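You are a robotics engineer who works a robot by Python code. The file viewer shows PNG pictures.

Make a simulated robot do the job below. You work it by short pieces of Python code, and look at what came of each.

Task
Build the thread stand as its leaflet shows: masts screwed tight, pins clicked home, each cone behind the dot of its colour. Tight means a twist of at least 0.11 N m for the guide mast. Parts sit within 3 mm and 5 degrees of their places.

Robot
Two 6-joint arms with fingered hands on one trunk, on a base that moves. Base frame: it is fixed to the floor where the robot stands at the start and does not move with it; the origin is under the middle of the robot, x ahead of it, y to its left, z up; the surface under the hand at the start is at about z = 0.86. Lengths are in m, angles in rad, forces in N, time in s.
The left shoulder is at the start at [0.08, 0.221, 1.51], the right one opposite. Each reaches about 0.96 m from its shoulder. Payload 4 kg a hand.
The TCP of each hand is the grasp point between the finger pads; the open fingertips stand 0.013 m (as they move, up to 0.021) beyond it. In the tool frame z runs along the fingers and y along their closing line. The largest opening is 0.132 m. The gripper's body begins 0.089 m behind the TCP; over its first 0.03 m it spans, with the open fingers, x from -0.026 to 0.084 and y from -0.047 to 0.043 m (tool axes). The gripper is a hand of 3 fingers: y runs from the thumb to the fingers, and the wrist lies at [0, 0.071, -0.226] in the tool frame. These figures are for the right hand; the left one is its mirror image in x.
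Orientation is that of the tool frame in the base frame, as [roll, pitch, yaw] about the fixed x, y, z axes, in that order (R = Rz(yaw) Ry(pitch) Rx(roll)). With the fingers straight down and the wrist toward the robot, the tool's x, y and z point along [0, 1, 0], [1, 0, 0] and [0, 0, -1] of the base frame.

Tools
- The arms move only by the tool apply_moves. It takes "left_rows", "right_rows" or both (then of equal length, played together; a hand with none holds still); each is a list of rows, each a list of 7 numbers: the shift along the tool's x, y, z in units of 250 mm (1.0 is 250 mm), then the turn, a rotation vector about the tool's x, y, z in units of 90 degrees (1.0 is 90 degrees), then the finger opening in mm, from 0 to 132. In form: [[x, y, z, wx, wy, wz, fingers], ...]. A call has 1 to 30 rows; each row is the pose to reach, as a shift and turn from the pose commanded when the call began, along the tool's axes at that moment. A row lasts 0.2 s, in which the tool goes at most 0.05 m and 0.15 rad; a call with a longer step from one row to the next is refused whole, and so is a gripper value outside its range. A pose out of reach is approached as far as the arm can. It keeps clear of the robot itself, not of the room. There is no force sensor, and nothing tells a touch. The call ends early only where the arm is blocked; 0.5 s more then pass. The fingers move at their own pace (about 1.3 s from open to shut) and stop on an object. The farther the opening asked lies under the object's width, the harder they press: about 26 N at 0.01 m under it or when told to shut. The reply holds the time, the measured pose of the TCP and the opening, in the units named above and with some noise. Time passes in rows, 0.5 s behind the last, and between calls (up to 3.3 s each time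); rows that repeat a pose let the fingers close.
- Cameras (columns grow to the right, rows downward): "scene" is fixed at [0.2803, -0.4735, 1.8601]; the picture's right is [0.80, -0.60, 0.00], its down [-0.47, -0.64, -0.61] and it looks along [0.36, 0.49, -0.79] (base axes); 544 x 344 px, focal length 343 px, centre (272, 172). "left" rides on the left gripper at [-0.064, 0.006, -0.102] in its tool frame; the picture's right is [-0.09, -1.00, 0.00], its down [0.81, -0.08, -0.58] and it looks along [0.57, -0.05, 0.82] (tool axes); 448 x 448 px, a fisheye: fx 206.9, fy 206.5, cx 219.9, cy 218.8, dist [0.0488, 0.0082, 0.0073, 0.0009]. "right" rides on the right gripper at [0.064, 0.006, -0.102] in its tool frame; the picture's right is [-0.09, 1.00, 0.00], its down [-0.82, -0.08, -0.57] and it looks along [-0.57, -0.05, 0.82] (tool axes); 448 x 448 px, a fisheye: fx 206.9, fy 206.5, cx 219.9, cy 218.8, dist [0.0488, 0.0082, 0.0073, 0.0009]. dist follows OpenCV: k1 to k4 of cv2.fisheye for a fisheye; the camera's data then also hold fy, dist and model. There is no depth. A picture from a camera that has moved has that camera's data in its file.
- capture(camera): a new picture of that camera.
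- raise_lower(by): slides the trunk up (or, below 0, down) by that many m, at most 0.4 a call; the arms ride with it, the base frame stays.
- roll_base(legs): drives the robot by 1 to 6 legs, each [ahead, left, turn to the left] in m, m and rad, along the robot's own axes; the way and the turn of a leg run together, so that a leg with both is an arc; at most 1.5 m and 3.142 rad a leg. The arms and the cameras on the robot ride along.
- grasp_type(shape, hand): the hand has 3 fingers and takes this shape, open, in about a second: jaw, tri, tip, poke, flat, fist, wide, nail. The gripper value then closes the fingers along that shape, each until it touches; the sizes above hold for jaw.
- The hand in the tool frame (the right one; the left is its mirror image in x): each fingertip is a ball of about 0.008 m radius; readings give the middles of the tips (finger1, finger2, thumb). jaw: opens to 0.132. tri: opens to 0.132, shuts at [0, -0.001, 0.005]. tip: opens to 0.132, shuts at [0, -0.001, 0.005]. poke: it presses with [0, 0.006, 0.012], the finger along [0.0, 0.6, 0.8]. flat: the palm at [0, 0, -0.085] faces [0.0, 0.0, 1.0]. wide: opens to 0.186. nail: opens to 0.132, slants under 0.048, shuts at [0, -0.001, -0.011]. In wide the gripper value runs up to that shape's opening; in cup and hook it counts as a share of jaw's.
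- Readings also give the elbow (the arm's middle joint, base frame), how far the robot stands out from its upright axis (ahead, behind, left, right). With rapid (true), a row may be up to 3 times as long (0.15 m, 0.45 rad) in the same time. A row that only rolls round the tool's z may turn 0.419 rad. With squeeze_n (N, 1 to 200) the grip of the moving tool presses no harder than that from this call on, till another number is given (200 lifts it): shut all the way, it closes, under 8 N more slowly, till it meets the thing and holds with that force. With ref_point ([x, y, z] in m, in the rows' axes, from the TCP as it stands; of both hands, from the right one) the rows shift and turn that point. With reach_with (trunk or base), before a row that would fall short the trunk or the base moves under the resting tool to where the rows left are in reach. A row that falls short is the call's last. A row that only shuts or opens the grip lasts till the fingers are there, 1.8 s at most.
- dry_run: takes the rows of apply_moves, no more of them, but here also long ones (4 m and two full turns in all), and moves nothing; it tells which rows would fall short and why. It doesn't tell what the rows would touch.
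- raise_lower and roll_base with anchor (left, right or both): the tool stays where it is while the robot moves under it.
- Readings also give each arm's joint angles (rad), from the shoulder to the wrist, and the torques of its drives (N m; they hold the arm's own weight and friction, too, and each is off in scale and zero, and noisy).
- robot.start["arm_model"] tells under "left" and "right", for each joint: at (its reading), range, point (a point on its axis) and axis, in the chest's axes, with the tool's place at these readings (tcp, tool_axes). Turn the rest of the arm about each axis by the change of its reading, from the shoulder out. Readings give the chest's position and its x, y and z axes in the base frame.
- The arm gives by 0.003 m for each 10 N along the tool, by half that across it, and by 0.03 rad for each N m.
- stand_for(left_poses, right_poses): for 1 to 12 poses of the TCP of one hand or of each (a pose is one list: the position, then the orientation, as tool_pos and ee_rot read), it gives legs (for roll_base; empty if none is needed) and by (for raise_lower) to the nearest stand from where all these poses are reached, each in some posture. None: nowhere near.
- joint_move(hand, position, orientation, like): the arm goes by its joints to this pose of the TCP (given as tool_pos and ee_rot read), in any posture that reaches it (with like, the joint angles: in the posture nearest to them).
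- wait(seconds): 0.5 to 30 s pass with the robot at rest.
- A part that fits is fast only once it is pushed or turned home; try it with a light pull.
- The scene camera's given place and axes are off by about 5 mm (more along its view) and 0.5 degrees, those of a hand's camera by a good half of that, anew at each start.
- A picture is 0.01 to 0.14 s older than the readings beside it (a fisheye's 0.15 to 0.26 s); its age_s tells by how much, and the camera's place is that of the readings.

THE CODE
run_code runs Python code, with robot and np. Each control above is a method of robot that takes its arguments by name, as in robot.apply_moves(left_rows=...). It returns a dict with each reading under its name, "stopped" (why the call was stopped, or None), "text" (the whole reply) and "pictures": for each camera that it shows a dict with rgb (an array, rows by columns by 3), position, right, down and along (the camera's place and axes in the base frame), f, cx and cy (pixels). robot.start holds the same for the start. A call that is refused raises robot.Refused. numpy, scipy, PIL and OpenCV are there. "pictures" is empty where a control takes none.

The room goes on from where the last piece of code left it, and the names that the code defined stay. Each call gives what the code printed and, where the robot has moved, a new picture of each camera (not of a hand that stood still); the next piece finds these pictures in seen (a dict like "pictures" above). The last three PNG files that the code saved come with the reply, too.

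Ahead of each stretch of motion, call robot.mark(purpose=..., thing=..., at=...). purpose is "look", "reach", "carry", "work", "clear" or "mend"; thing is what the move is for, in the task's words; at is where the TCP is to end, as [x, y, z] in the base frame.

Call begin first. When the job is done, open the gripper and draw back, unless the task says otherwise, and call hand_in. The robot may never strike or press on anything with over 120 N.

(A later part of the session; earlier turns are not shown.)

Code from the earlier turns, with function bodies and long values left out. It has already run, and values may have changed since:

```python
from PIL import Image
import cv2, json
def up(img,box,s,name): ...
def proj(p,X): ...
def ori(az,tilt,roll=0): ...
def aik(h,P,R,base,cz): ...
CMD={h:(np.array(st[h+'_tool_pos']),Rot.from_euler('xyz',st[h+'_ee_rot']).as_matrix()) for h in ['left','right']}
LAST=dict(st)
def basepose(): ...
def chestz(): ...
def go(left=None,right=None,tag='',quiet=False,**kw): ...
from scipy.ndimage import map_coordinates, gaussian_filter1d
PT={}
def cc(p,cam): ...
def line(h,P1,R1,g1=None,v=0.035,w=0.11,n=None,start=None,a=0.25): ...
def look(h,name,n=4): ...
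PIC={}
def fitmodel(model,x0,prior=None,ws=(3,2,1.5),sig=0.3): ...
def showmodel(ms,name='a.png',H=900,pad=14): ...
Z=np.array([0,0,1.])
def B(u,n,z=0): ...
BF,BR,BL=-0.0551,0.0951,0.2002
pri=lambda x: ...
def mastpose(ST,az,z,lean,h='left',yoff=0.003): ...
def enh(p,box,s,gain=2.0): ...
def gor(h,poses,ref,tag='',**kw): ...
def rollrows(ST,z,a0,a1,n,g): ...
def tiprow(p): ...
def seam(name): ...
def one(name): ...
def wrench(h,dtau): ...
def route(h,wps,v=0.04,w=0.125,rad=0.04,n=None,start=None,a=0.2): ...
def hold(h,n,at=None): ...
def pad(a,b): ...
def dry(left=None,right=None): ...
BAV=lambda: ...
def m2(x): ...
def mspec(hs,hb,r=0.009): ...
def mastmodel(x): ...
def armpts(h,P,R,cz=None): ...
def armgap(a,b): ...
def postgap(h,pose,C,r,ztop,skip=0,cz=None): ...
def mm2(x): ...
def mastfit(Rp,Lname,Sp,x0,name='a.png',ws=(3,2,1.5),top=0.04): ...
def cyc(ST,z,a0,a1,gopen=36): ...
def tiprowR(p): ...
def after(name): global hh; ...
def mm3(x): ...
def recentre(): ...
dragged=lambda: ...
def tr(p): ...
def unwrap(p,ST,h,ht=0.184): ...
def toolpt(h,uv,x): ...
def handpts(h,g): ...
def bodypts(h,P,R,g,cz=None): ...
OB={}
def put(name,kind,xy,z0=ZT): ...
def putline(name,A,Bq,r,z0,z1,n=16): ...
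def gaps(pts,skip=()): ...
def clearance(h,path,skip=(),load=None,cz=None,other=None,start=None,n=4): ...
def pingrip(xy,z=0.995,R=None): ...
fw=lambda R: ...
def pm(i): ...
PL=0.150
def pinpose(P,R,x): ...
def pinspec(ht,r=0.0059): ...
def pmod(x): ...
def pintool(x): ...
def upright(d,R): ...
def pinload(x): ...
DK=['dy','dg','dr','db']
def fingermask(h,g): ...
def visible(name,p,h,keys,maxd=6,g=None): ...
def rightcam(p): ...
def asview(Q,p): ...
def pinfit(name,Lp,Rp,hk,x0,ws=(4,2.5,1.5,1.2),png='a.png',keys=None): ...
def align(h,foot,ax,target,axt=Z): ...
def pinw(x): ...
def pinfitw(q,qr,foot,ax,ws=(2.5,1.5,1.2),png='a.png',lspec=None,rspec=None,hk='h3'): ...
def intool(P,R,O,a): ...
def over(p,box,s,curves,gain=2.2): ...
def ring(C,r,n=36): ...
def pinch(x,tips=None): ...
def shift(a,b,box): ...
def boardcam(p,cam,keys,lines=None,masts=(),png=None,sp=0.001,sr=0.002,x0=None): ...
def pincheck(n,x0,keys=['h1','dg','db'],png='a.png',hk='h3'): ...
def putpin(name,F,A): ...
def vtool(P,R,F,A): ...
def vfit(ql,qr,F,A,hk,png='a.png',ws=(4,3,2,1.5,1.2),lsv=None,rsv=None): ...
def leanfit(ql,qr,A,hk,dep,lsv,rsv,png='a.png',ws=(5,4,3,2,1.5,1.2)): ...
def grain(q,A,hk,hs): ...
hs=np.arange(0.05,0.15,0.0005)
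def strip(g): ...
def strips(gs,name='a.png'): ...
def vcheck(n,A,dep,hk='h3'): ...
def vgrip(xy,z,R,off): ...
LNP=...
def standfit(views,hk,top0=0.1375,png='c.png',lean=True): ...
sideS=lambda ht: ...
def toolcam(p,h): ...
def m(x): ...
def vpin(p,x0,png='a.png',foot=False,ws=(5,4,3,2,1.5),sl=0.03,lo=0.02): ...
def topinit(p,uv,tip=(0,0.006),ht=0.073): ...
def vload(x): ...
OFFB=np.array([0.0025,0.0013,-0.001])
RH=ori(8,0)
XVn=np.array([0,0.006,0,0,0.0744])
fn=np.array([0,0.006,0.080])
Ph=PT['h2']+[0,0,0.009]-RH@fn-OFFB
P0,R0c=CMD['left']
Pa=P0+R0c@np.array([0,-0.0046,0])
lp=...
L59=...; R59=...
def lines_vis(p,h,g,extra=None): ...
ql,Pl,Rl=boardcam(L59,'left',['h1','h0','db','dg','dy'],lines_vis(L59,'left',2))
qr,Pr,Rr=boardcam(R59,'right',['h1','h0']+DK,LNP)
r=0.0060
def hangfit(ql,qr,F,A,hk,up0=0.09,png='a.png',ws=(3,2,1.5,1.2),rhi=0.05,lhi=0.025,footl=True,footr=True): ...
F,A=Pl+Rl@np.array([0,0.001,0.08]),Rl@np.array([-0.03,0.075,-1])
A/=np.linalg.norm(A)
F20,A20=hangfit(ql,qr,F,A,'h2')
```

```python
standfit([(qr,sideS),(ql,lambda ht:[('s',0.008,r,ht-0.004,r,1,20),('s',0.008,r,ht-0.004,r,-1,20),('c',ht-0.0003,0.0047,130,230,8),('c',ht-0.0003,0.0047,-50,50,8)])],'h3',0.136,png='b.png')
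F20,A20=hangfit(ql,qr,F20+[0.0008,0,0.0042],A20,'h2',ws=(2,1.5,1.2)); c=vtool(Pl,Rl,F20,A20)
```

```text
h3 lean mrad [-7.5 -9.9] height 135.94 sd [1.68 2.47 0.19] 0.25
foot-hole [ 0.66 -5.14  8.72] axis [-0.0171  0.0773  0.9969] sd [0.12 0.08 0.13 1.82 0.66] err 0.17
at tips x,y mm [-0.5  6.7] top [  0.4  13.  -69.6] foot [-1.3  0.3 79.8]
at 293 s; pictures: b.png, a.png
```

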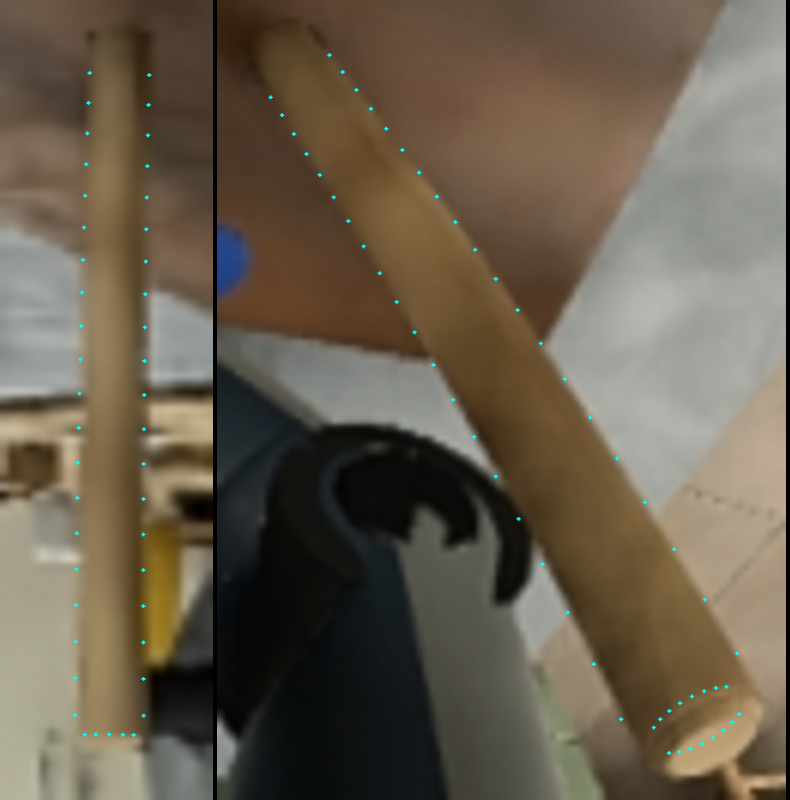

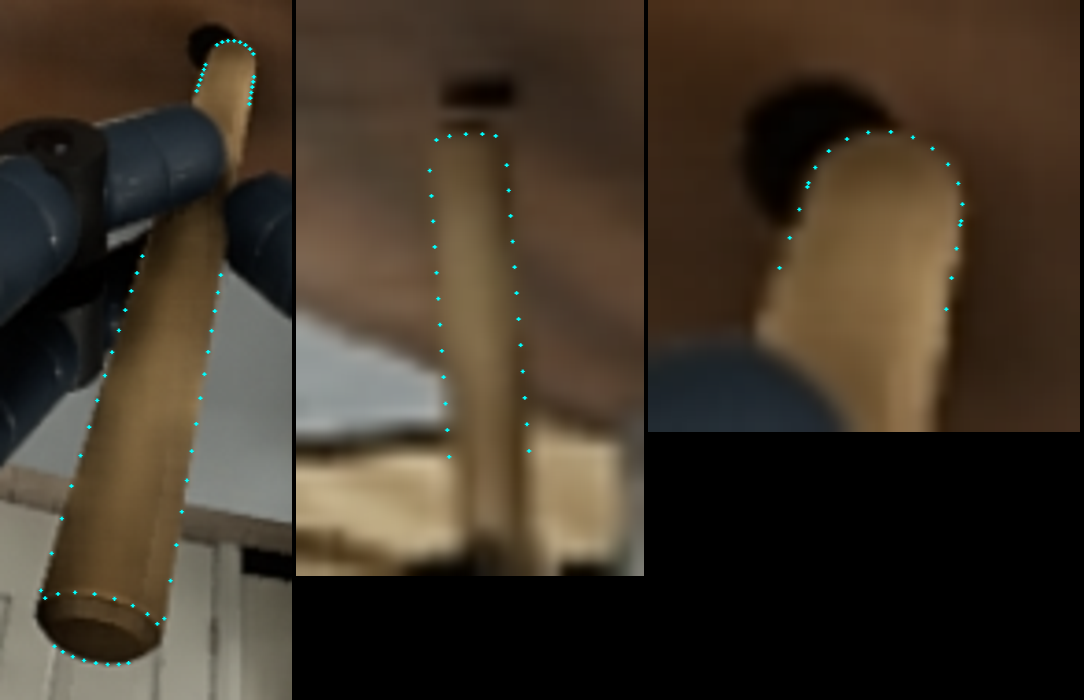

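```python
Pu,Ru=align('left',F20,A20,PT['h2']+[0,0,0.004]); print(Pu-CMD['left'][0])
ps=line('left',Pu,Ru,n=2)+[(Pu+[0,0,-d],Ru,0) for d in (0.001,0.004,0.0075,0.0095)]
clearance('left',ps+[(Pu+[0,0,-0.06],Ru,0)],n=3)
robot.mark(purpose='work',thing='second pin',at=[float(v) for v in ps[-1][0]])
go(left=ps,tag='p1 enter'); print(LAST['left_fingertips'])
def vlook(n,hk,keys,F,A,rkeys,**kw):
    Lp=look('left','L'+n,4); Rp=look('right','R'+n,4)
    ql,Pl,Rl=boardcam(Lp,'left',keys,lines_vis(Lp,'left',2)); qr,Pr,Rr=boardcam(Rp,'right',rkeys+DK,LNP)
    f,a=Pl+Rl@F,Rl@A; print('pred',((f-PT[hk])*1000).round(1),a.round(3))
    F2,A2=hangfit(ql,qr,f,a,hk,**kw); vtool(Pl,Rl,F2,A2)
    Image.fromarray(np.hstack([enh(Lp,(150,110,290,380),3,1.4),enh(Rp,(160,215,270,350),6,1.4)])).save('b.png')
    return F2,A2,Pl,Rl
def hangfit(ql,qr,F,A,hk,up0=0.09,png='a.png',ws=(3,2,1.5,1.2),rhi=0.05,lhi=0.025,footl=True,footr=True,lo=0.008):
    ls=[('s',up0,r,PL-0.004,r,1,14),('s',up0,r,PL-0.004,r,-1,14),('c',PL-0.0003,0.0047,130,230,8),('c',PL-0.002,r,-60,60,8)]+([('s',lo,r,lhi,r,1,6),('s',lo,r,lhi,r,-1,6)] if lhi>lo else [])+([('c',0.0015,r,-50,50,8)] if footl else [])
    rs=[('s',lo,r,rhi,r,1,12),('s',lo,r,rhi,r,-1,12)]+([('c',0.0012,r,-50,50,5)] if footr else [])
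    def m(x):
        O,a=pinw(x); return [(ql,O,a,ls),(qr,O,a,rs)]
    x,sd,e=fitmodel(m,np.r_[F,A[:2]/A[2]],ws=ws); O,a=pinw(x)
    print('foot-hole',((O-PT[hk])*1000).round(2),'axis',a.round(4),'sd',(sd*1000).round(2),'err',round(e,2))
    if png: showmodel(m(x)+([(ql,O,a,[('c',0.0015,r,-90,90,12),('s',0.002,r,0.02,r,1,4),('s',0.002,r,0.02,r,-1,4)])] if footl else []),png,H=700,pad=10)
    return O,a
Ft,At=Rl.T@(F20-Pl),Rl.T@A20
F21,A21,Pl,Rl=vlook('60','h2',['h1','h0','db','dg','dy'],Ft,At,['h1','h0'],footl=False,footr=False,lo=0.012)
```

```text
[ 0.0007 -0.0011 -0.0051]
left gaps mm [('p0', 9, 6), ('board', 12, 6), ('table', 33, 6)]
left meas [ 0.5912 -0.2671  0.9573] err mm [ 0.7  1.1 -0.8] rot err mrad [-3.9  3.3 -2.2] grip 0.0 q [-0.95  0.87  0.    0.99  0.29 -1.31  2.67] tq [-1.61, 29.35, -1.12, 5.69, -0.19, 0.26, -0.28]
t 294.6 chest [0.1305, 0.0981, 1.3402]
[[-0.0123, 0.009, 0.0049], [0.0114, 0.0101, 0.0054], [0.0002, -0.0057, 0.0029]]
L60 tcp [ 0.5928 -0.2665  0.9579] off cmd mm [ 2.3  1.6 -0.2] mrad [-3.6  3.  -1.4] | reading-cam [-1.6 -0.6 -0.6]
R60 tcp [ 0.4708 -0.5009  0.9541] off cmd mm [ 0.8 -0.9  3.1] mrad [-6.6 -2.3  3.9] | reading-cam [ 0.4 -1.  -0.4]
d [ 0.1  1.7  1.  -2.4 -0.8 -0.9] err 0.08 tcp-cmd [0.2 1.1 0.1] mrad [-3.   5.6 -0.9]
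d [ 0.3 -1.1 -1.1 -0.7  1.3 -0.7] err 0.1 tcp-cmd [-0.2 -2.1  2.8] mrad [-5.9 -2.6  5.4]
pred [-1.3 -0.9 -4.1] [0.    0.008 1.   ]
foot-hole [ 4.69  0.25 -3.58] axis [-0.0505 -0.0063  0.9987] sd [0.25 0.11 0.12 2.76 0.87] err 0.11
at tips x,y mm [-2.6  6.5] top [  2.1  12.3 -70. ] foot [-7.4  0.7 79.3]
at 295 s; pictures: scene, left, a.png, b.png
```

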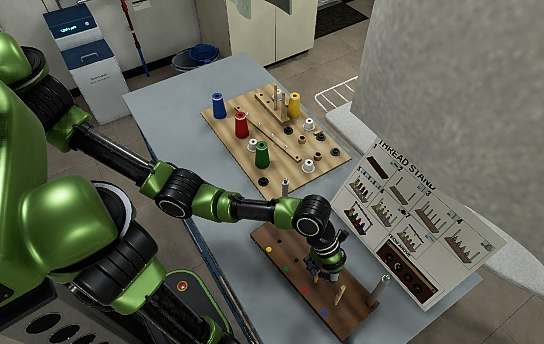

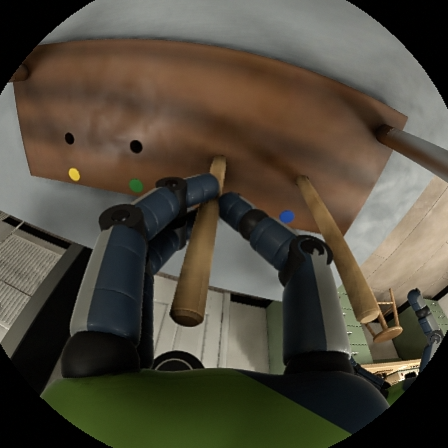

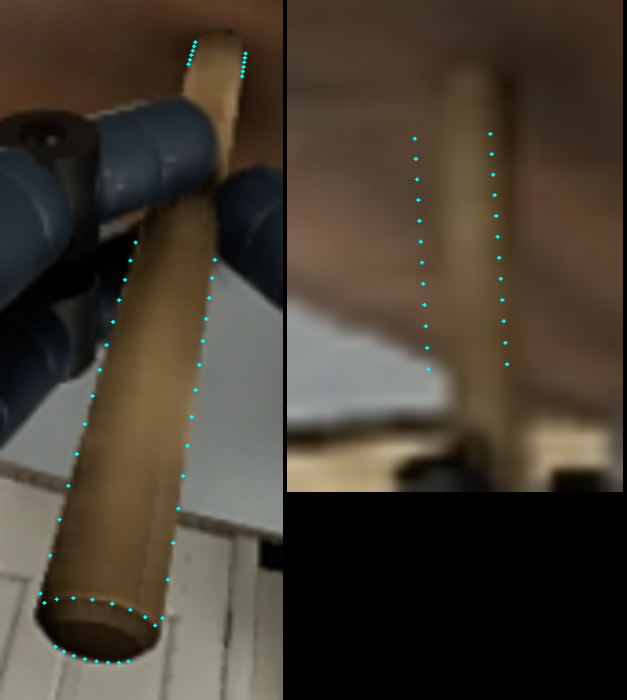

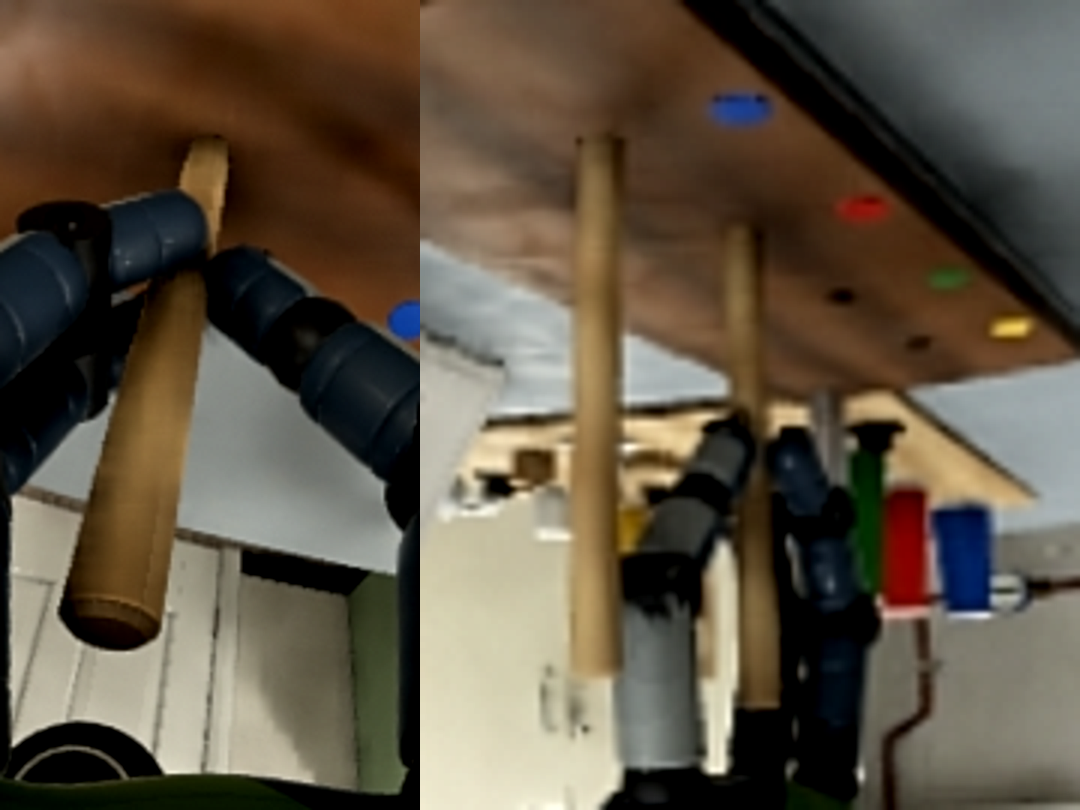

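```python
def presspull(h,down,sh,up_=0.029):
    P0,R0c=CMD[h]; sh=np.array(sh); o=[]
    n=max(3,int(np.ceil((down-0.016)/0.011)))
    for s in np.arange(1,n+1)/n: o.append((P0+sh*min(1,1.5*s)-Z*(down-0.016)*s,R0c,0))
    o+=[(P0+sh-Z*(down-d),R0c,0) for d in (0.009,0.004,0.0005,0.0)]
    o+=[(P0+sh-Z*(down-d),R0c,0) for d in (0.006,0.015,0.023,up_)]
    return o
TQ0=np.array(LAST['left_joint torques'])
ps=presspull('left',0.048,CMD['left'][1]@np.array([-0.001,-0.0012,0])*[1,1,0])
robot.mark(purpose='work',thing='second pin',at=[float(v) for v in ps[-5][0]])
go(left=ps[:-4],tag='p1 press'); print(LAST['left_fingertips'],wrench('left',np.array(LAST['left_joint torques'])-TQ0)[0].round(1))
L61=look('left','L61',3); R61=look('right','R61',3)
ql,Pl,Rl=boardcam(L61,'left',['h1','h0','db','dg','dy'],lines_vis(L61,'left',2)); print(Pl)
Image.fromarray(np.hstack([enh(L61,(150,110,290,380),3,1.4),enh(R61,(160,215,270,350),6,1.4)])).save('b.png')
```

```text
left meas [ 0.5939 -0.2678  0.9151] err mm [2.3 1.4 5. ] rot err mrad [-10.7   1.4  -0.2] grip 0.0 q [-0.95  0.86  0.    0.88  0.3  -1.19  2.63] tq [-0.08, 21.0, -0.9, 3.24, -0.8, -0.37, -0.32]
t 296.5 chest [0.13, 0.0953, 1.3399]
[[-0.0119, 0.0052, 0.0047], [0.0124, 0.0064, 0.0036], [0.0009, -0.0043, 0.0035]] [ 0.1  3.6 -7.7 -0.3 -0.1  0.1]
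L61 tcp [ 0.595  -0.2698  0.913 ] off cmd mm [ 3.4 -0.6  2.9] mrad [-9.6  1.7 -1.8] | reading-cam [-1.1  2.   2.1]
R61 tcp [ 0.4707 -0.5011  0.954 ] off cmd mm [ 0.7 -1.1  3. ] mrad [-6.5 -2.4  4. ] | reading-cam [ 0.5 -1.1 -0.4]
d [-0.9  2.5  0.1 -2.1 -1.3 -0.8] err 0.08 tcp-cmd [ 1.  -0.2  4.5] mrad [-8.6  4.1 -1.7]
[ 0.5926 -0.2694  0.9146]
at 297 s; pictures: scene, left, b.png
```

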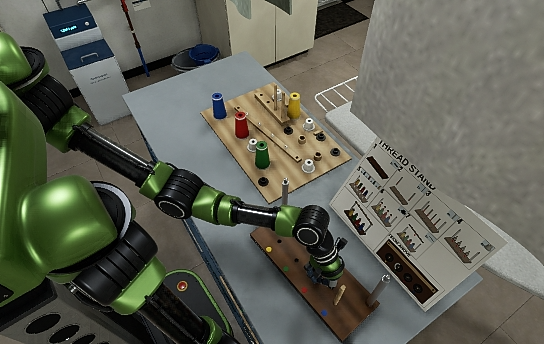

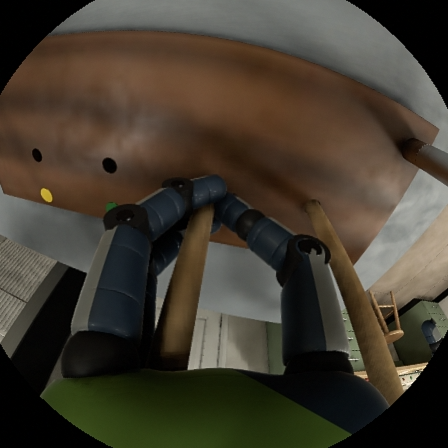

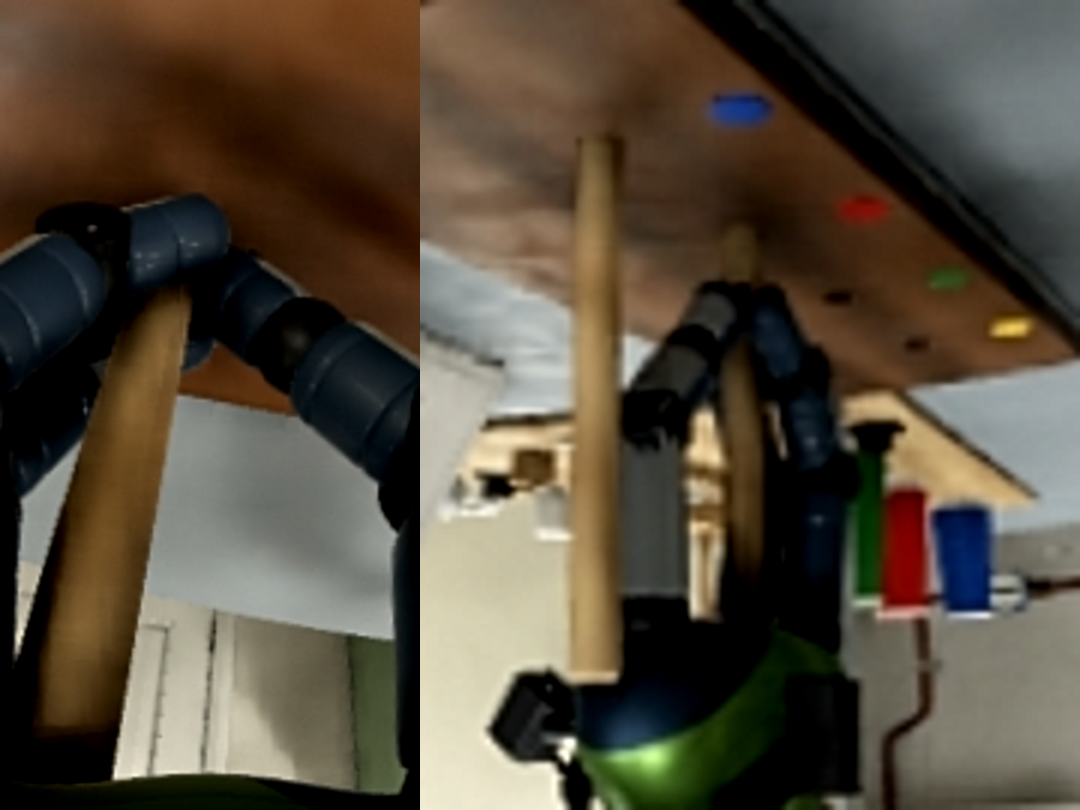

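```python
qr,Pr,Rr=boardcam(R61,'right',['h1','h0']+DK,LNP)
A22=leanfit(ql,qr,np.array([0,0.02,1]),'h2',0.014,[('s',0.06,r,0.12,r,1,14),('s',0.06,r,0.12,r,-1,14)],[('s',0.06,r,0.10,r,1,8),('s',0.06,r,0.10,r,-1,8)],png='b.png'); vtool(Pl,Rl,PT['h2']-A22*0.014,A22)
q60,P60,R60_=boardcam(PIC['L60'],'left',['h1','h0','db','dg','dy'],lines_vis(PIC['L60'],'left',2))
a60=R60_@At; strips([grain(q60,np.array([-0.01,0.003,1]),'h2',hs),grain(ql,A22,'h2',hs)])
```

```text
d [ 0.5 -1.  -1.1 -0.7  1.2 -0.4] err 0.1 tcp-cmd [-0.5 -2.2  2.8] mrad [-5.7 -2.4  5.2]
lean mrad [16.4  2.4] sd [2.1 0.3] err 0.15
at tips x,y mm [-0.6  9.5] top [  -1.2   17.1 -103.2] foot [-0.4  6.5 46.5]
d [ 0.1  1.7  1.  -2.4 -0.8 -0.9] err 0.08 tcp-cmd [-0.9  2.1 48.1] mrad [-3.   5.6 -0.9]
at 297 s; pictures: b.png, a.png
```

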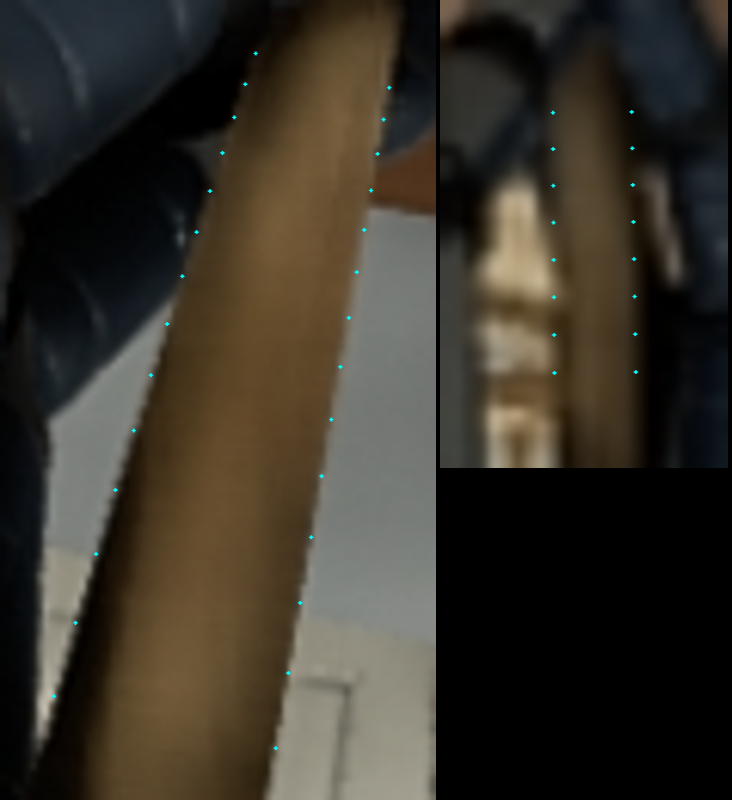

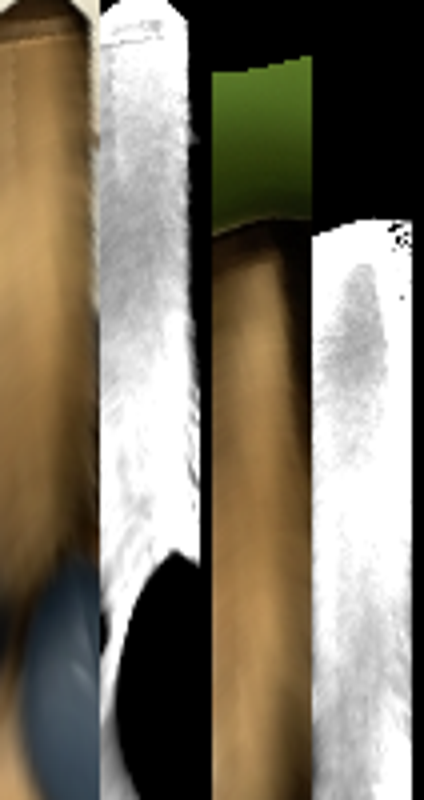

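```python
P0,R0c=CMD['left']
ps=[(P0-Z*d,R0c,0) for d in (0.003,0.006,0.006)]
go(left=ps,tag='p1 press2'); print(LAST['left_fingertips'],wrench('left',np.array(LAST['left_joint torques'])-TQ0)[0].round(1))
L62=look('left','L62',3); ql,Pl,Rl=boardcam(L62,'left',['h1','h0','dy'],lines_vis(L62,'left',2)); print(Pl)
ps=[(P0+Z*d,R0c,0) for d in (0.0,0.008,0.016,0.023,0.028,0.030)]
robot.mark(purpose='work',thing='second pin',at=[float(v) for v in ps[-1][0]])
go(left=ps,tag='p1 pull'); print(LAST['left_fingertips'],wrench('left',np.array(LAST['left_joint torques'])-TQ0)[0].round(1))
L63=look('left','L63',4); R63=look('right','R63',4)
ql,Pl,Rl=boardcam(L63,'left',['h1','h0','db','dg','dy'],lines_vis(L63,'left',2)); qr,Pr,Rr=boardcam(R63,'right',['h1','h0']+DK,LNP)
Image.fromarray(np.hstack([enh(L63,(150,110,290,380),3,1.4),enh(R63,(160,215,270,350),6,1.4)])).save('b.png')
topS=lambda ht:[('s',0.075,r,ht-0.004,r,1,14),('s',0.075,r,ht-0.004,r,-1,14),('c',ht-0.0003,0.0047,130,230,8),('c',ht-0.002,r,-60,60,8)]
def standfit(views,hk,top0=0.136,png='c.png',ws=(2.5,1.5,1.2),l0=(0,0)):
    def m(x):
        a=np.r_[x[:2],1.]; a/=np.linalg.norm(a); return [(q,PT[hk],a,sp(x[2])) for q,sp in views]
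    x,sd,e=fitmodel(m,[*l0,top0],prior=lambda x:x[:2]/0.02,ws=ws); print(hk,'lean mrad',(x[:2]*1000).round(1),'height',(x[2]*1000).round(2),'sd',(sd*1000).round(2),round(e,2))
    if png: showmodel(m(x),png,H=800,pad=12)
    return x
standfit([(ql,topS),(qr,lambda ht:[('s',0.006,r,0.035,r,1,8),('s',0.006,r,0.035,r,-1,8),('s',0.08,r,0.12,r,1,8)])],'h2',0.135,ws=(5,4,3,2,1.5))
```

```text
left meas [ 0.5932 -0.2691  0.9111] err mm [1.6 0.1 7. ] rot err mrad [-5.8  2.1 -2.2] grip 0.0 q [-0.95  0.87  0.    0.86  0.3  -1.18  2.63] tq [-0.09, 17.16, -1.02, 1.47, -1.13, -0.55, -0.28]
t 297.5 chest [0.1296, 0.0981, 1.3405]
[[-0.0119, 0.0052, 0.0047], [0.0124, 0.0064, 0.0036], [0.0009, -0.0043, 0.0035]] [ -0.1   3.7 -12.7  -0.2  -0.3   0.2]
L62 tcp [ 0.5943 -0.27    0.9117] off cmd mm [ 2.6 -0.8  7.6] mrad [-5.5  1.5  0.2] | reading-cam [-1.1  0.9 -0.6]
d [-0.7  0.3  1.8 -2.4  1.2  2.8] err 0.08 tcp-cmd [ 1.1 -0.6  6.5] mrad [-8.6  3.3 -1.2]
[ 0.5927 -0.2698  0.9106]
left meas [ 0.5954 -0.2665  0.9405] err mm [3.8 2.7 0.4] rot err mrad [-0.7  1.8 -1.3] grip 0.0 q [-0.95  0.87  0.    0.94  0.29 -1.26  2.66] tq [-1.15, 35.53, -0.95, 7.99, -0.22, 0.31, -0.24]
t 299.1 chest [0.1305, 0.0962, 1.3396]
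[[-0.0118, 0.0059, 0.0054], [0.0117, 0.0072, 0.0054], [0.0005, -0.0024, 0.0031]] [0.2 0.7 7.8 0.2 0.1 0.1]
L63 tcp [ 0.5943 -0.267   0.9406] off cmd mm [2.7 2.2 0.5] mrad [ 1.7  2.3 -0.3] | reading-cam [ 1.1  0.5 -0.1]
R63 tcp [ 0.471  -0.5011  0.954 ] off cmd mm [ 1.  -1.1  3. ] mrad [-6.4 -2.1  4. ] | reading-cam [-0.1 -1.3 -0.2]
d [ 0.2 -0.5  3.6 -1.8 -0.9  0.2] err 0.07 tcp-cmd [ 0.8  2.  -2.6] mrad [ 1.9  4.3 -0.8]
d [ 0.3 -1.  -1.  -1.1  1.  -0.4] err 0.11 tcp-cmd [ 0.  -2.1  2.7] mrad [-5.3 -2.4  5. ]
h2 lean mrad [ 9.3 14.1] height 134.24 sd [2.37 1.   0.13] 0.08
at 299 s; pictures: scene, left, b.png, c.png
```

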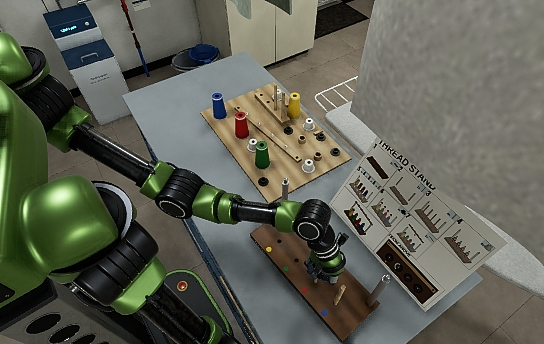

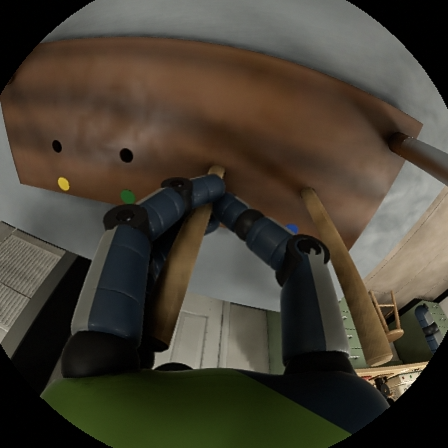

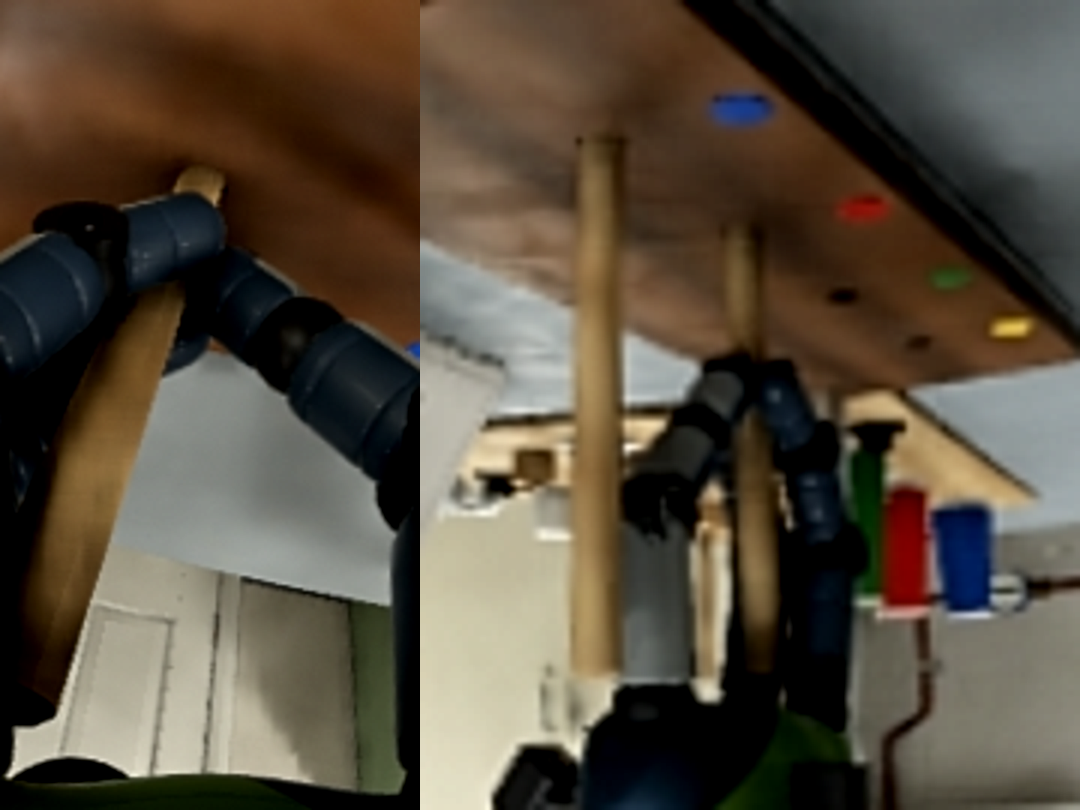

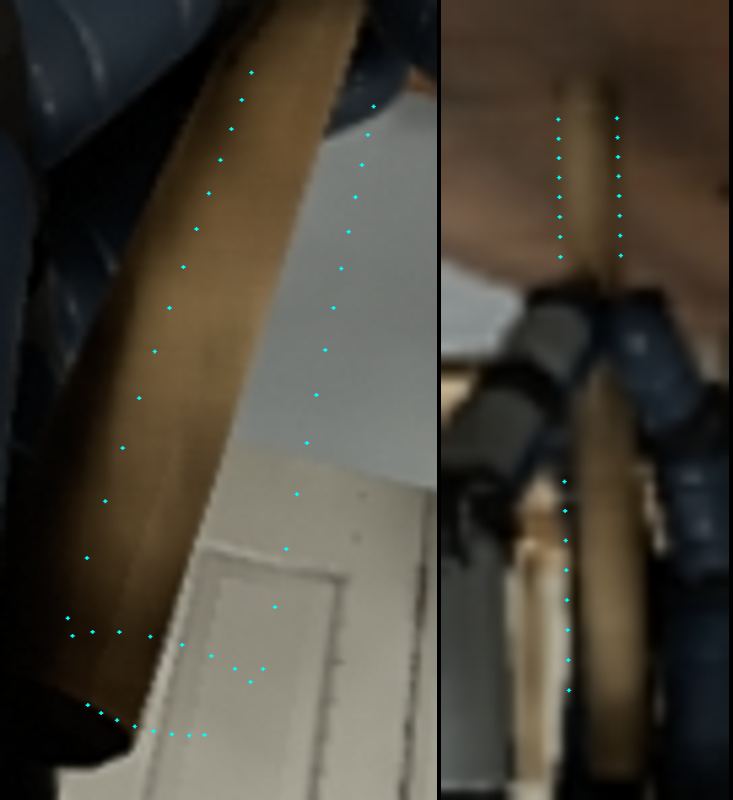

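```python
topS2=lambda ht:[('s',0.072,r,0.10,r,1,10),('s',0.072,r,ht-0.004,r,-1,14),('c',ht-0.0003,0.0047,130,200,8)]
rS2=lambda ht:[('s',0.006,r,0.035,r,1,8),('s',0.006,r,0.035,r,-1,8),('s',0.085,r,0.125,r,1,8),('s',0.085,r,0.11,r,-1,6),('c',ht-0.0005,0.0055,-50,50,5)]
def standfit(views,hk,top0=0.136,png='c.png',ws=(2.5,1.5,1.2),l0=(0,0),sl=0.1):
    def m(x):
        a=np.r_[x[:2],1.]; a/=np.linalg.norm(a); return [(q,PT[hk],a,sp(x[2])) for q,sp in views]
    x,sd,e=fitmodel(m,[*l0,top0],prior=lambda x:x[:2]/sl,ws=ws); print(hk,'lean mrad',(x[:2]*1000).round(1),'height',(x[2]*1000).round(2),'sd',(sd*1000).round(2),round(e,2))
    if png: showmodel(m(x),png,H=800,pad=12)
    return x
x=standfit([(ql,topS2),(qr,rS2)],'h2',0.137,ws=(4,3,2,1.5),l0=(-0.01,0.06))
a=np.r_[x[:2],1]; a/=np.linalg.norm(a); vtool(Pl,Rl,PT['h2']+a*(x[2]-PL),a)
print(len(lines_vis(L63,'left',2))); boardcam(L63,'left',['h1','h0','db','dg','dy'],lines_vis(L63,'left',2),png='a.png');
```

```text
h2 lean mrad [10.9 61.4] height 136.96 sd [2.02 0.37 0.18] 0.14
at tips x,y mm [-1.1 10.2] top [ -1.8  22.2 -80.4] foot [-0.5  1.2 68.1]
14
d [ 0.2 -0.5  3.6 -1.8 -0.9  0.2] err 0.07 tcp-cmd [ 0.8  2.  -2.6] mrad [ 1.9  4.3 -0.8]
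at 299 s; pictures: c.png, a.png
```

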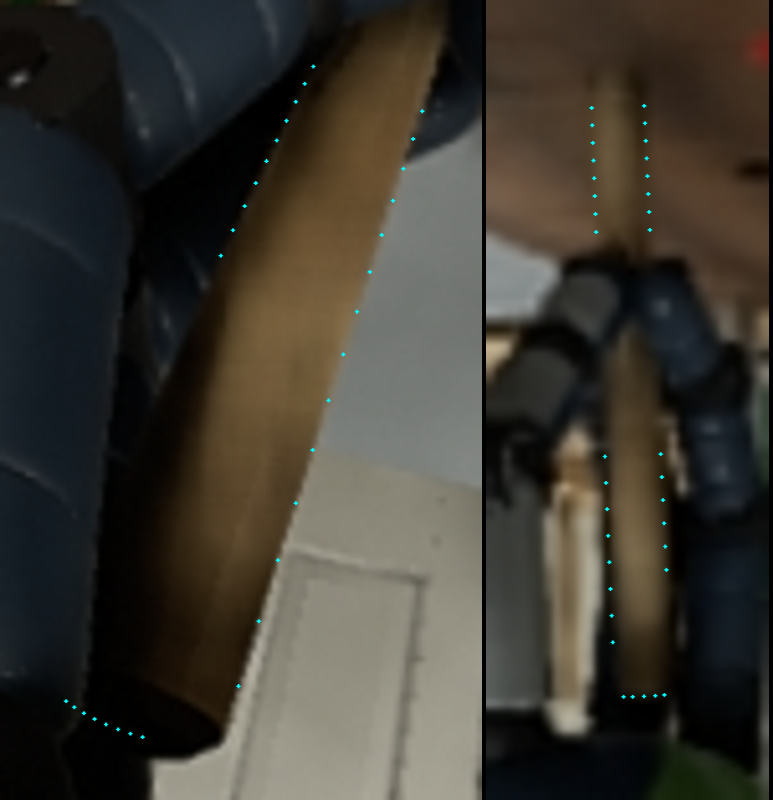

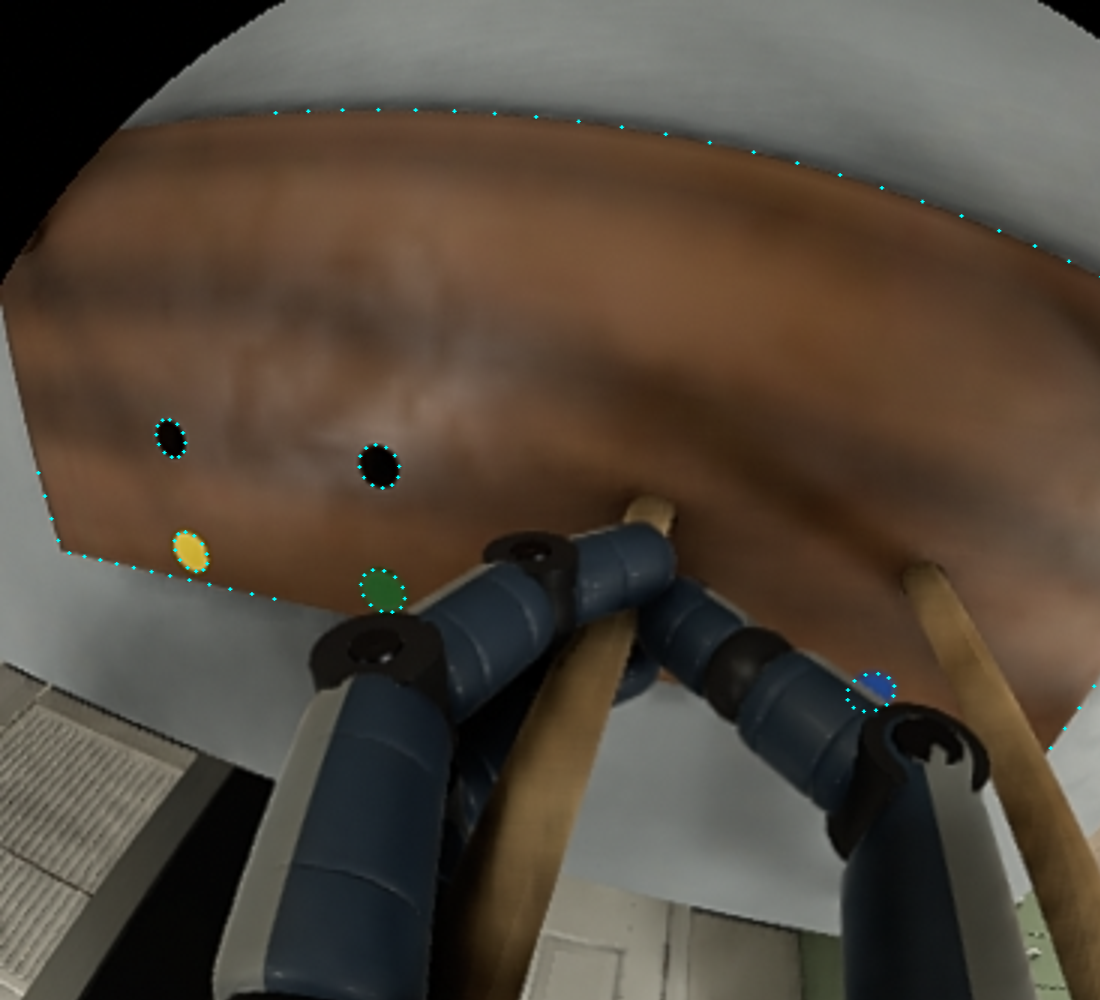

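```python
def chroma(g): 
    g=g[:,6:19]; return ((g[...,0]-g[...,2])/(g.sum(-1)+1)).mean(1),((g[...,0]-g[...,1])/(g[...,0]-g[...,2]+1)).mean(1),g.sum(-1).mean(1)
hs=np.arange(0.04,0.16,0.0005); PR={}
for k,l0,lo,hi in (('L60',(-0.01,0.0),0.09,0.14),('L61',(0.016,0.002),0.06,0.118),('L62',(0.016,0.0),0.055,0.112),('L63',(0.01,0.06),0.072,0.1)):
    q_,P_,R_=boardcam(PIC[k],'left',['h1','h0','dy'],lines_vis(PIC[k],'left',2))
    # x-lean from the rule that the pin lies midway between the two fingers
    def m(x):
        a=np.r_[x,1.]; a/=np.linalg.norm(a); return [(q_,PT['h2'],a,[('s',lo,r,hi,r,1,14),('s',lo,r,hi,r,-1,14)])]
    def pr(x):
        a=np.r_[x,1.]; a/=np.linalg.norm(a); o=R_.T@(PT['h2']-P_); d=R_.T@a; return [((o+d*((0.0045-o[2])/d[2]))[0]+0.0005)/0.0003]
    x,sd,e=fitmodel(m,l0,prior=pr,ws=(3,2,1.5)); a=np.r_[x,1.]; a/=np.linalg.norm(a); print(k,(x*1000).round(1),P_.round(4))
    PR[k]=grain(q_,a,'h2',hs)
W=1200;H=700; im=np.full((H,W,3),255,np.uint8)
for i,(k,g) in enumerate(PR.items()):
    c=gaussian_filter1d(chroma(g)[1],3); ok=(g[:,6:19,0].mean(1)>g[:,6:19,1].mean(1)+8)&(chroma(g)[2]>130)
    pts=np.stack([(hs-0.04)/0.12*W,H-(c-0.35)*2500-i*90],1)
    for p_ in pts[ok]: cv2.circle(im,tuple(int(v) for v in p_),2,[(0,0,0),(255,0,0),(0,150,0),(0,0,255)][i],-1)
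    cv2.putText(im,k,(10,30+25*i),0,0.7,[(0,0,0),(255,0,0),(0,150,0),(0,0,255)][i],2)
for h_ in range(40,161,10): cv2.line(im,(int((h_-40)*10),0),(int((h_-40)*10),H),(200,200,200),1); cv2.putText(im,str(h_),(int((h_-40)*10),H-5),0,0.5,(0,0,0),1)
Image.fromarray(im).save('a.png')
im=np.hstack([np.clip(g*1.8,0,255) for g in PR.values()]).astype(np.uint8)[::-1]; Image.fromarray(im).resize((im.shape[1]*6,im.shape[0]*4),Image.BICUBIC).save('b.png')
```

```text
d [ 0.1  1.7  1.  -2.1 -0.8 -1. ] err 0.07 tcp-cmd [-1.   2.1 18.1] mrad [-2.9  5.3 -0.9]
L60 [-16.9  -4.6] [ 0.5907 -0.2671  0.9582]
d [-0.8  2.5  0.1 -1.8 -1.3 -0.9] err 0.08 tcp-cmd [  1.   -0.3 -25.5] mrad [-8.4  3.8 -1.6]
L61 [10.6  2.1] [ 0.5926 -0.2695  0.9146]
d [-0.7  0.3  1.8 -2.4  1.2  2.8] err 0.08 tcp-cmd [  1.1  -0.6 -29.5] mrad [-8.6  3.3 -1.2]
L62 [13.2 -1. ] [ 0.5927 -0.2698  0.9106]
d [ 0.2 -0.4  3.6 -1.5 -0.9  0. ] err 0.07 tcp-cmd [ 0.8  2.  -2.6] mrad [ 2.1  4.  -0.8]
L63 [ 1.2 63.1] [ 0.5924 -0.2672  0.9375]
at 299 s; pictures: a.png, b.png
```

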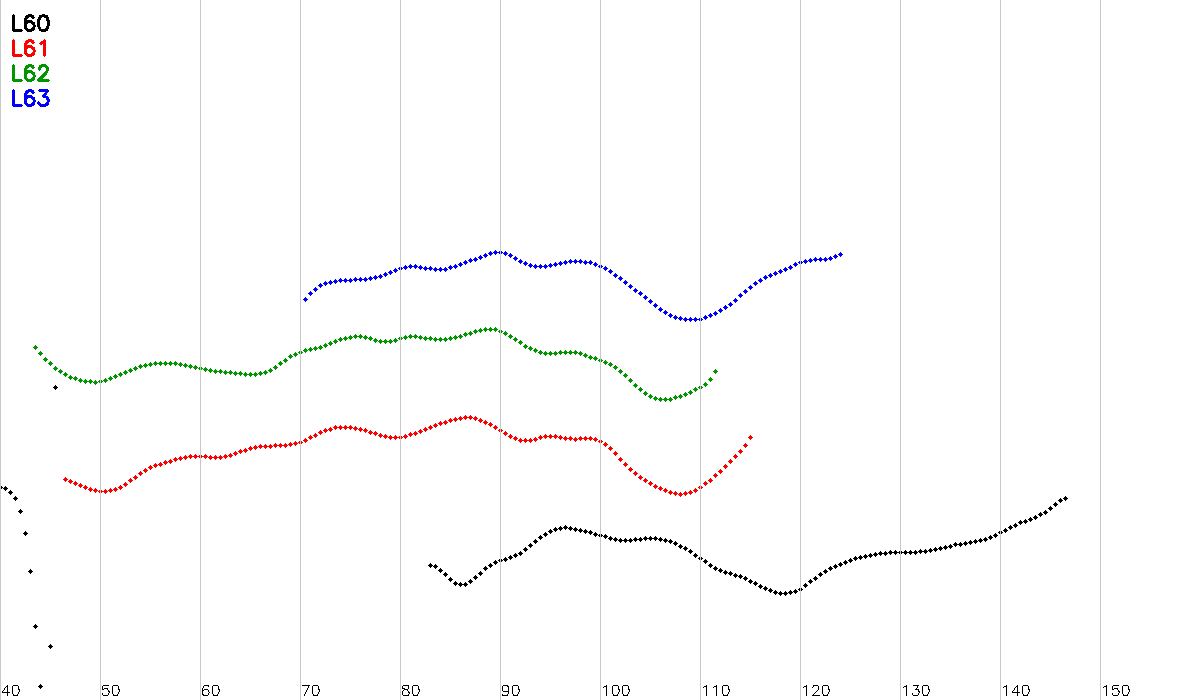

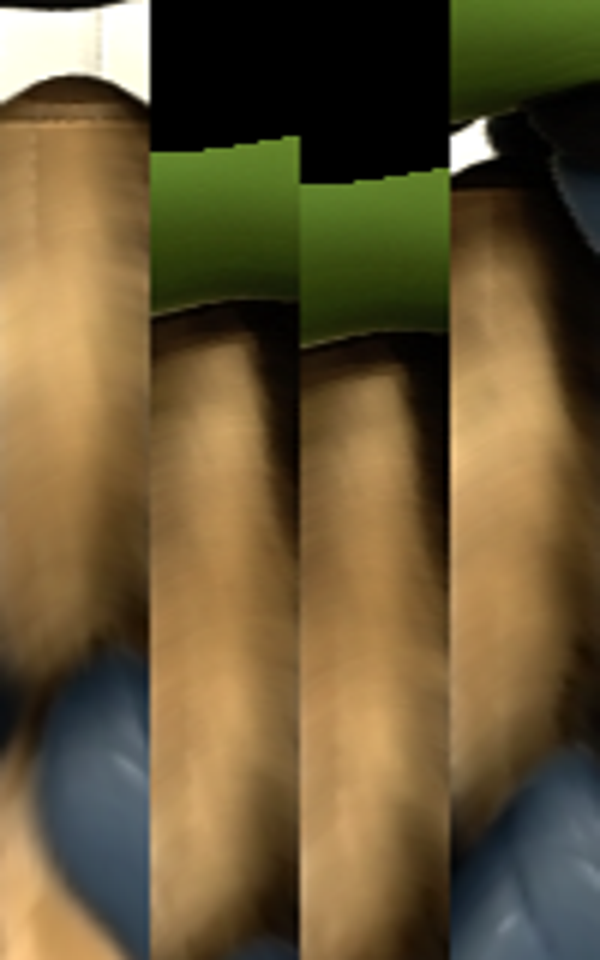

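```python
P0,R0c=CMD['left']; Pn=np.r_[PT['h2'][:2],P0[2]+0.012]-RH@np.array([-0.0005,0.0125,0])-[0.001,0.0018,0]; print(Pn-P0)
ps=line('left',np.r_[Pn[:2],P0[2]+0.002],RH,n=2)+[(Pn-[0,0,d],RH,0) for d in (0.006,0.002,0)]
clearance('left',ps,n=2)
robot.mark(purpose='work',thing='second pin',at=[float(v) for v in Pn])
go(left=ps,tag='p1 pull2'); print(LAST['left_fingertips'],wrench('left',np.array(LAST['left_joint torques'])-TQ0)[0].round(1))
L64=look('left','L64',4); R64=look('right','R64',4)
ql,Pl,Rl=boardcam(L64,'left',['h1','h0','dg','dy'],lines_vis(L64,'left',2)); qr,Pr,Rr=boardcam(R64,'right',['h1','h0']+DK,LNP)
Image.fromarray(np.hstack([enh(L64,(150,110,290,380),3,1.4),enh(R64,(160,215,270,350),6,1.4)])).save('b.png')
x=standfit([(ql,lambda ht:topS(ht)[2:]+[('s',0.085,r,ht-0.004,r,1,14),('s',0.085,r,ht-0.004,r,-1,14)]),(qr,lambda ht:[('s',0.006,r,0.045,r,1,8),('s',0.006,r,0.045,r,-1,8),('c',ht-0.0005,0.0055,-50,50,5)])],'h2',0.137,ws=(5,4,3,2,1.5),l0=(0,0.01))
a=np.r_[x[:2],1]; a/=np.linalg.norm(a); vtool(Pl,Rl,PT['h2']+a*(x[2]-PL),a)
```

```text
[ 0.     -0.0048  0.012 ]
left gaps mm [('p0', 11, 2), ('board', 45, 0)]
left meas [ 0.5947 -0.2718  0.9529] err mm [3.1 2.2 0.8] rot err mrad [ 2.9  5.4 -2. ] grip 0.0 q [-0.94  0.83  0.    1.04  0.32 -1.25  2.66] tq [-1.5, 32.95, -0.99, 8.02, 0.04, 0.4, -0.22]
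t 300.7 chest [0.1305, 0.0964, 1.3395]
[[-0.0118, 0.0059, 0.0054], [0.0117, 0.0072, 0.0054], [0.0001, -0.0024, 0.0022]] [-0.6  1.1  6.1 -0.1  0.  -0. ]
L64 tcp [ 0.5948 -0.2727  0.9508] off cmd mm [ 3.2  1.3 -1.3] mrad [ 3.7  6.2 -1.1] | reading-cam [-0.1  0.9  2.1]
R64 tcp [ 0.4711 -0.5012  0.9538] off cmd mm [ 1.1 -1.2  2.8] mrad [-6.4 -2.   4. ] | reading-cam [-0.1 -1.3 -0.3]
d [ 0.2  1.5  1.1 -1.6 -0.7 -0.1] err 0.08 tcp-cmd [ 1.2  0.8 -1.2] mrad [ 3.9  7.9 -1.4]
d [ 0.4 -0.9 -1.  -1.   1.2 -0.8] err 0.11 tcp-cmd [ 0.  -2.1  2.7] mrad [-5.5 -2.5  5.4]
h2 lean mrad [-0.8 -3.5] height 138.33 sd [1.76 0.23 0.12] 0.14
at tips x,y mm [-0.4 13.3] top [  0.3  13.4 -70.1] foot [-1.  13.2 79.9]
at 301 s; pictures: scene, left, b.png, c.png
```

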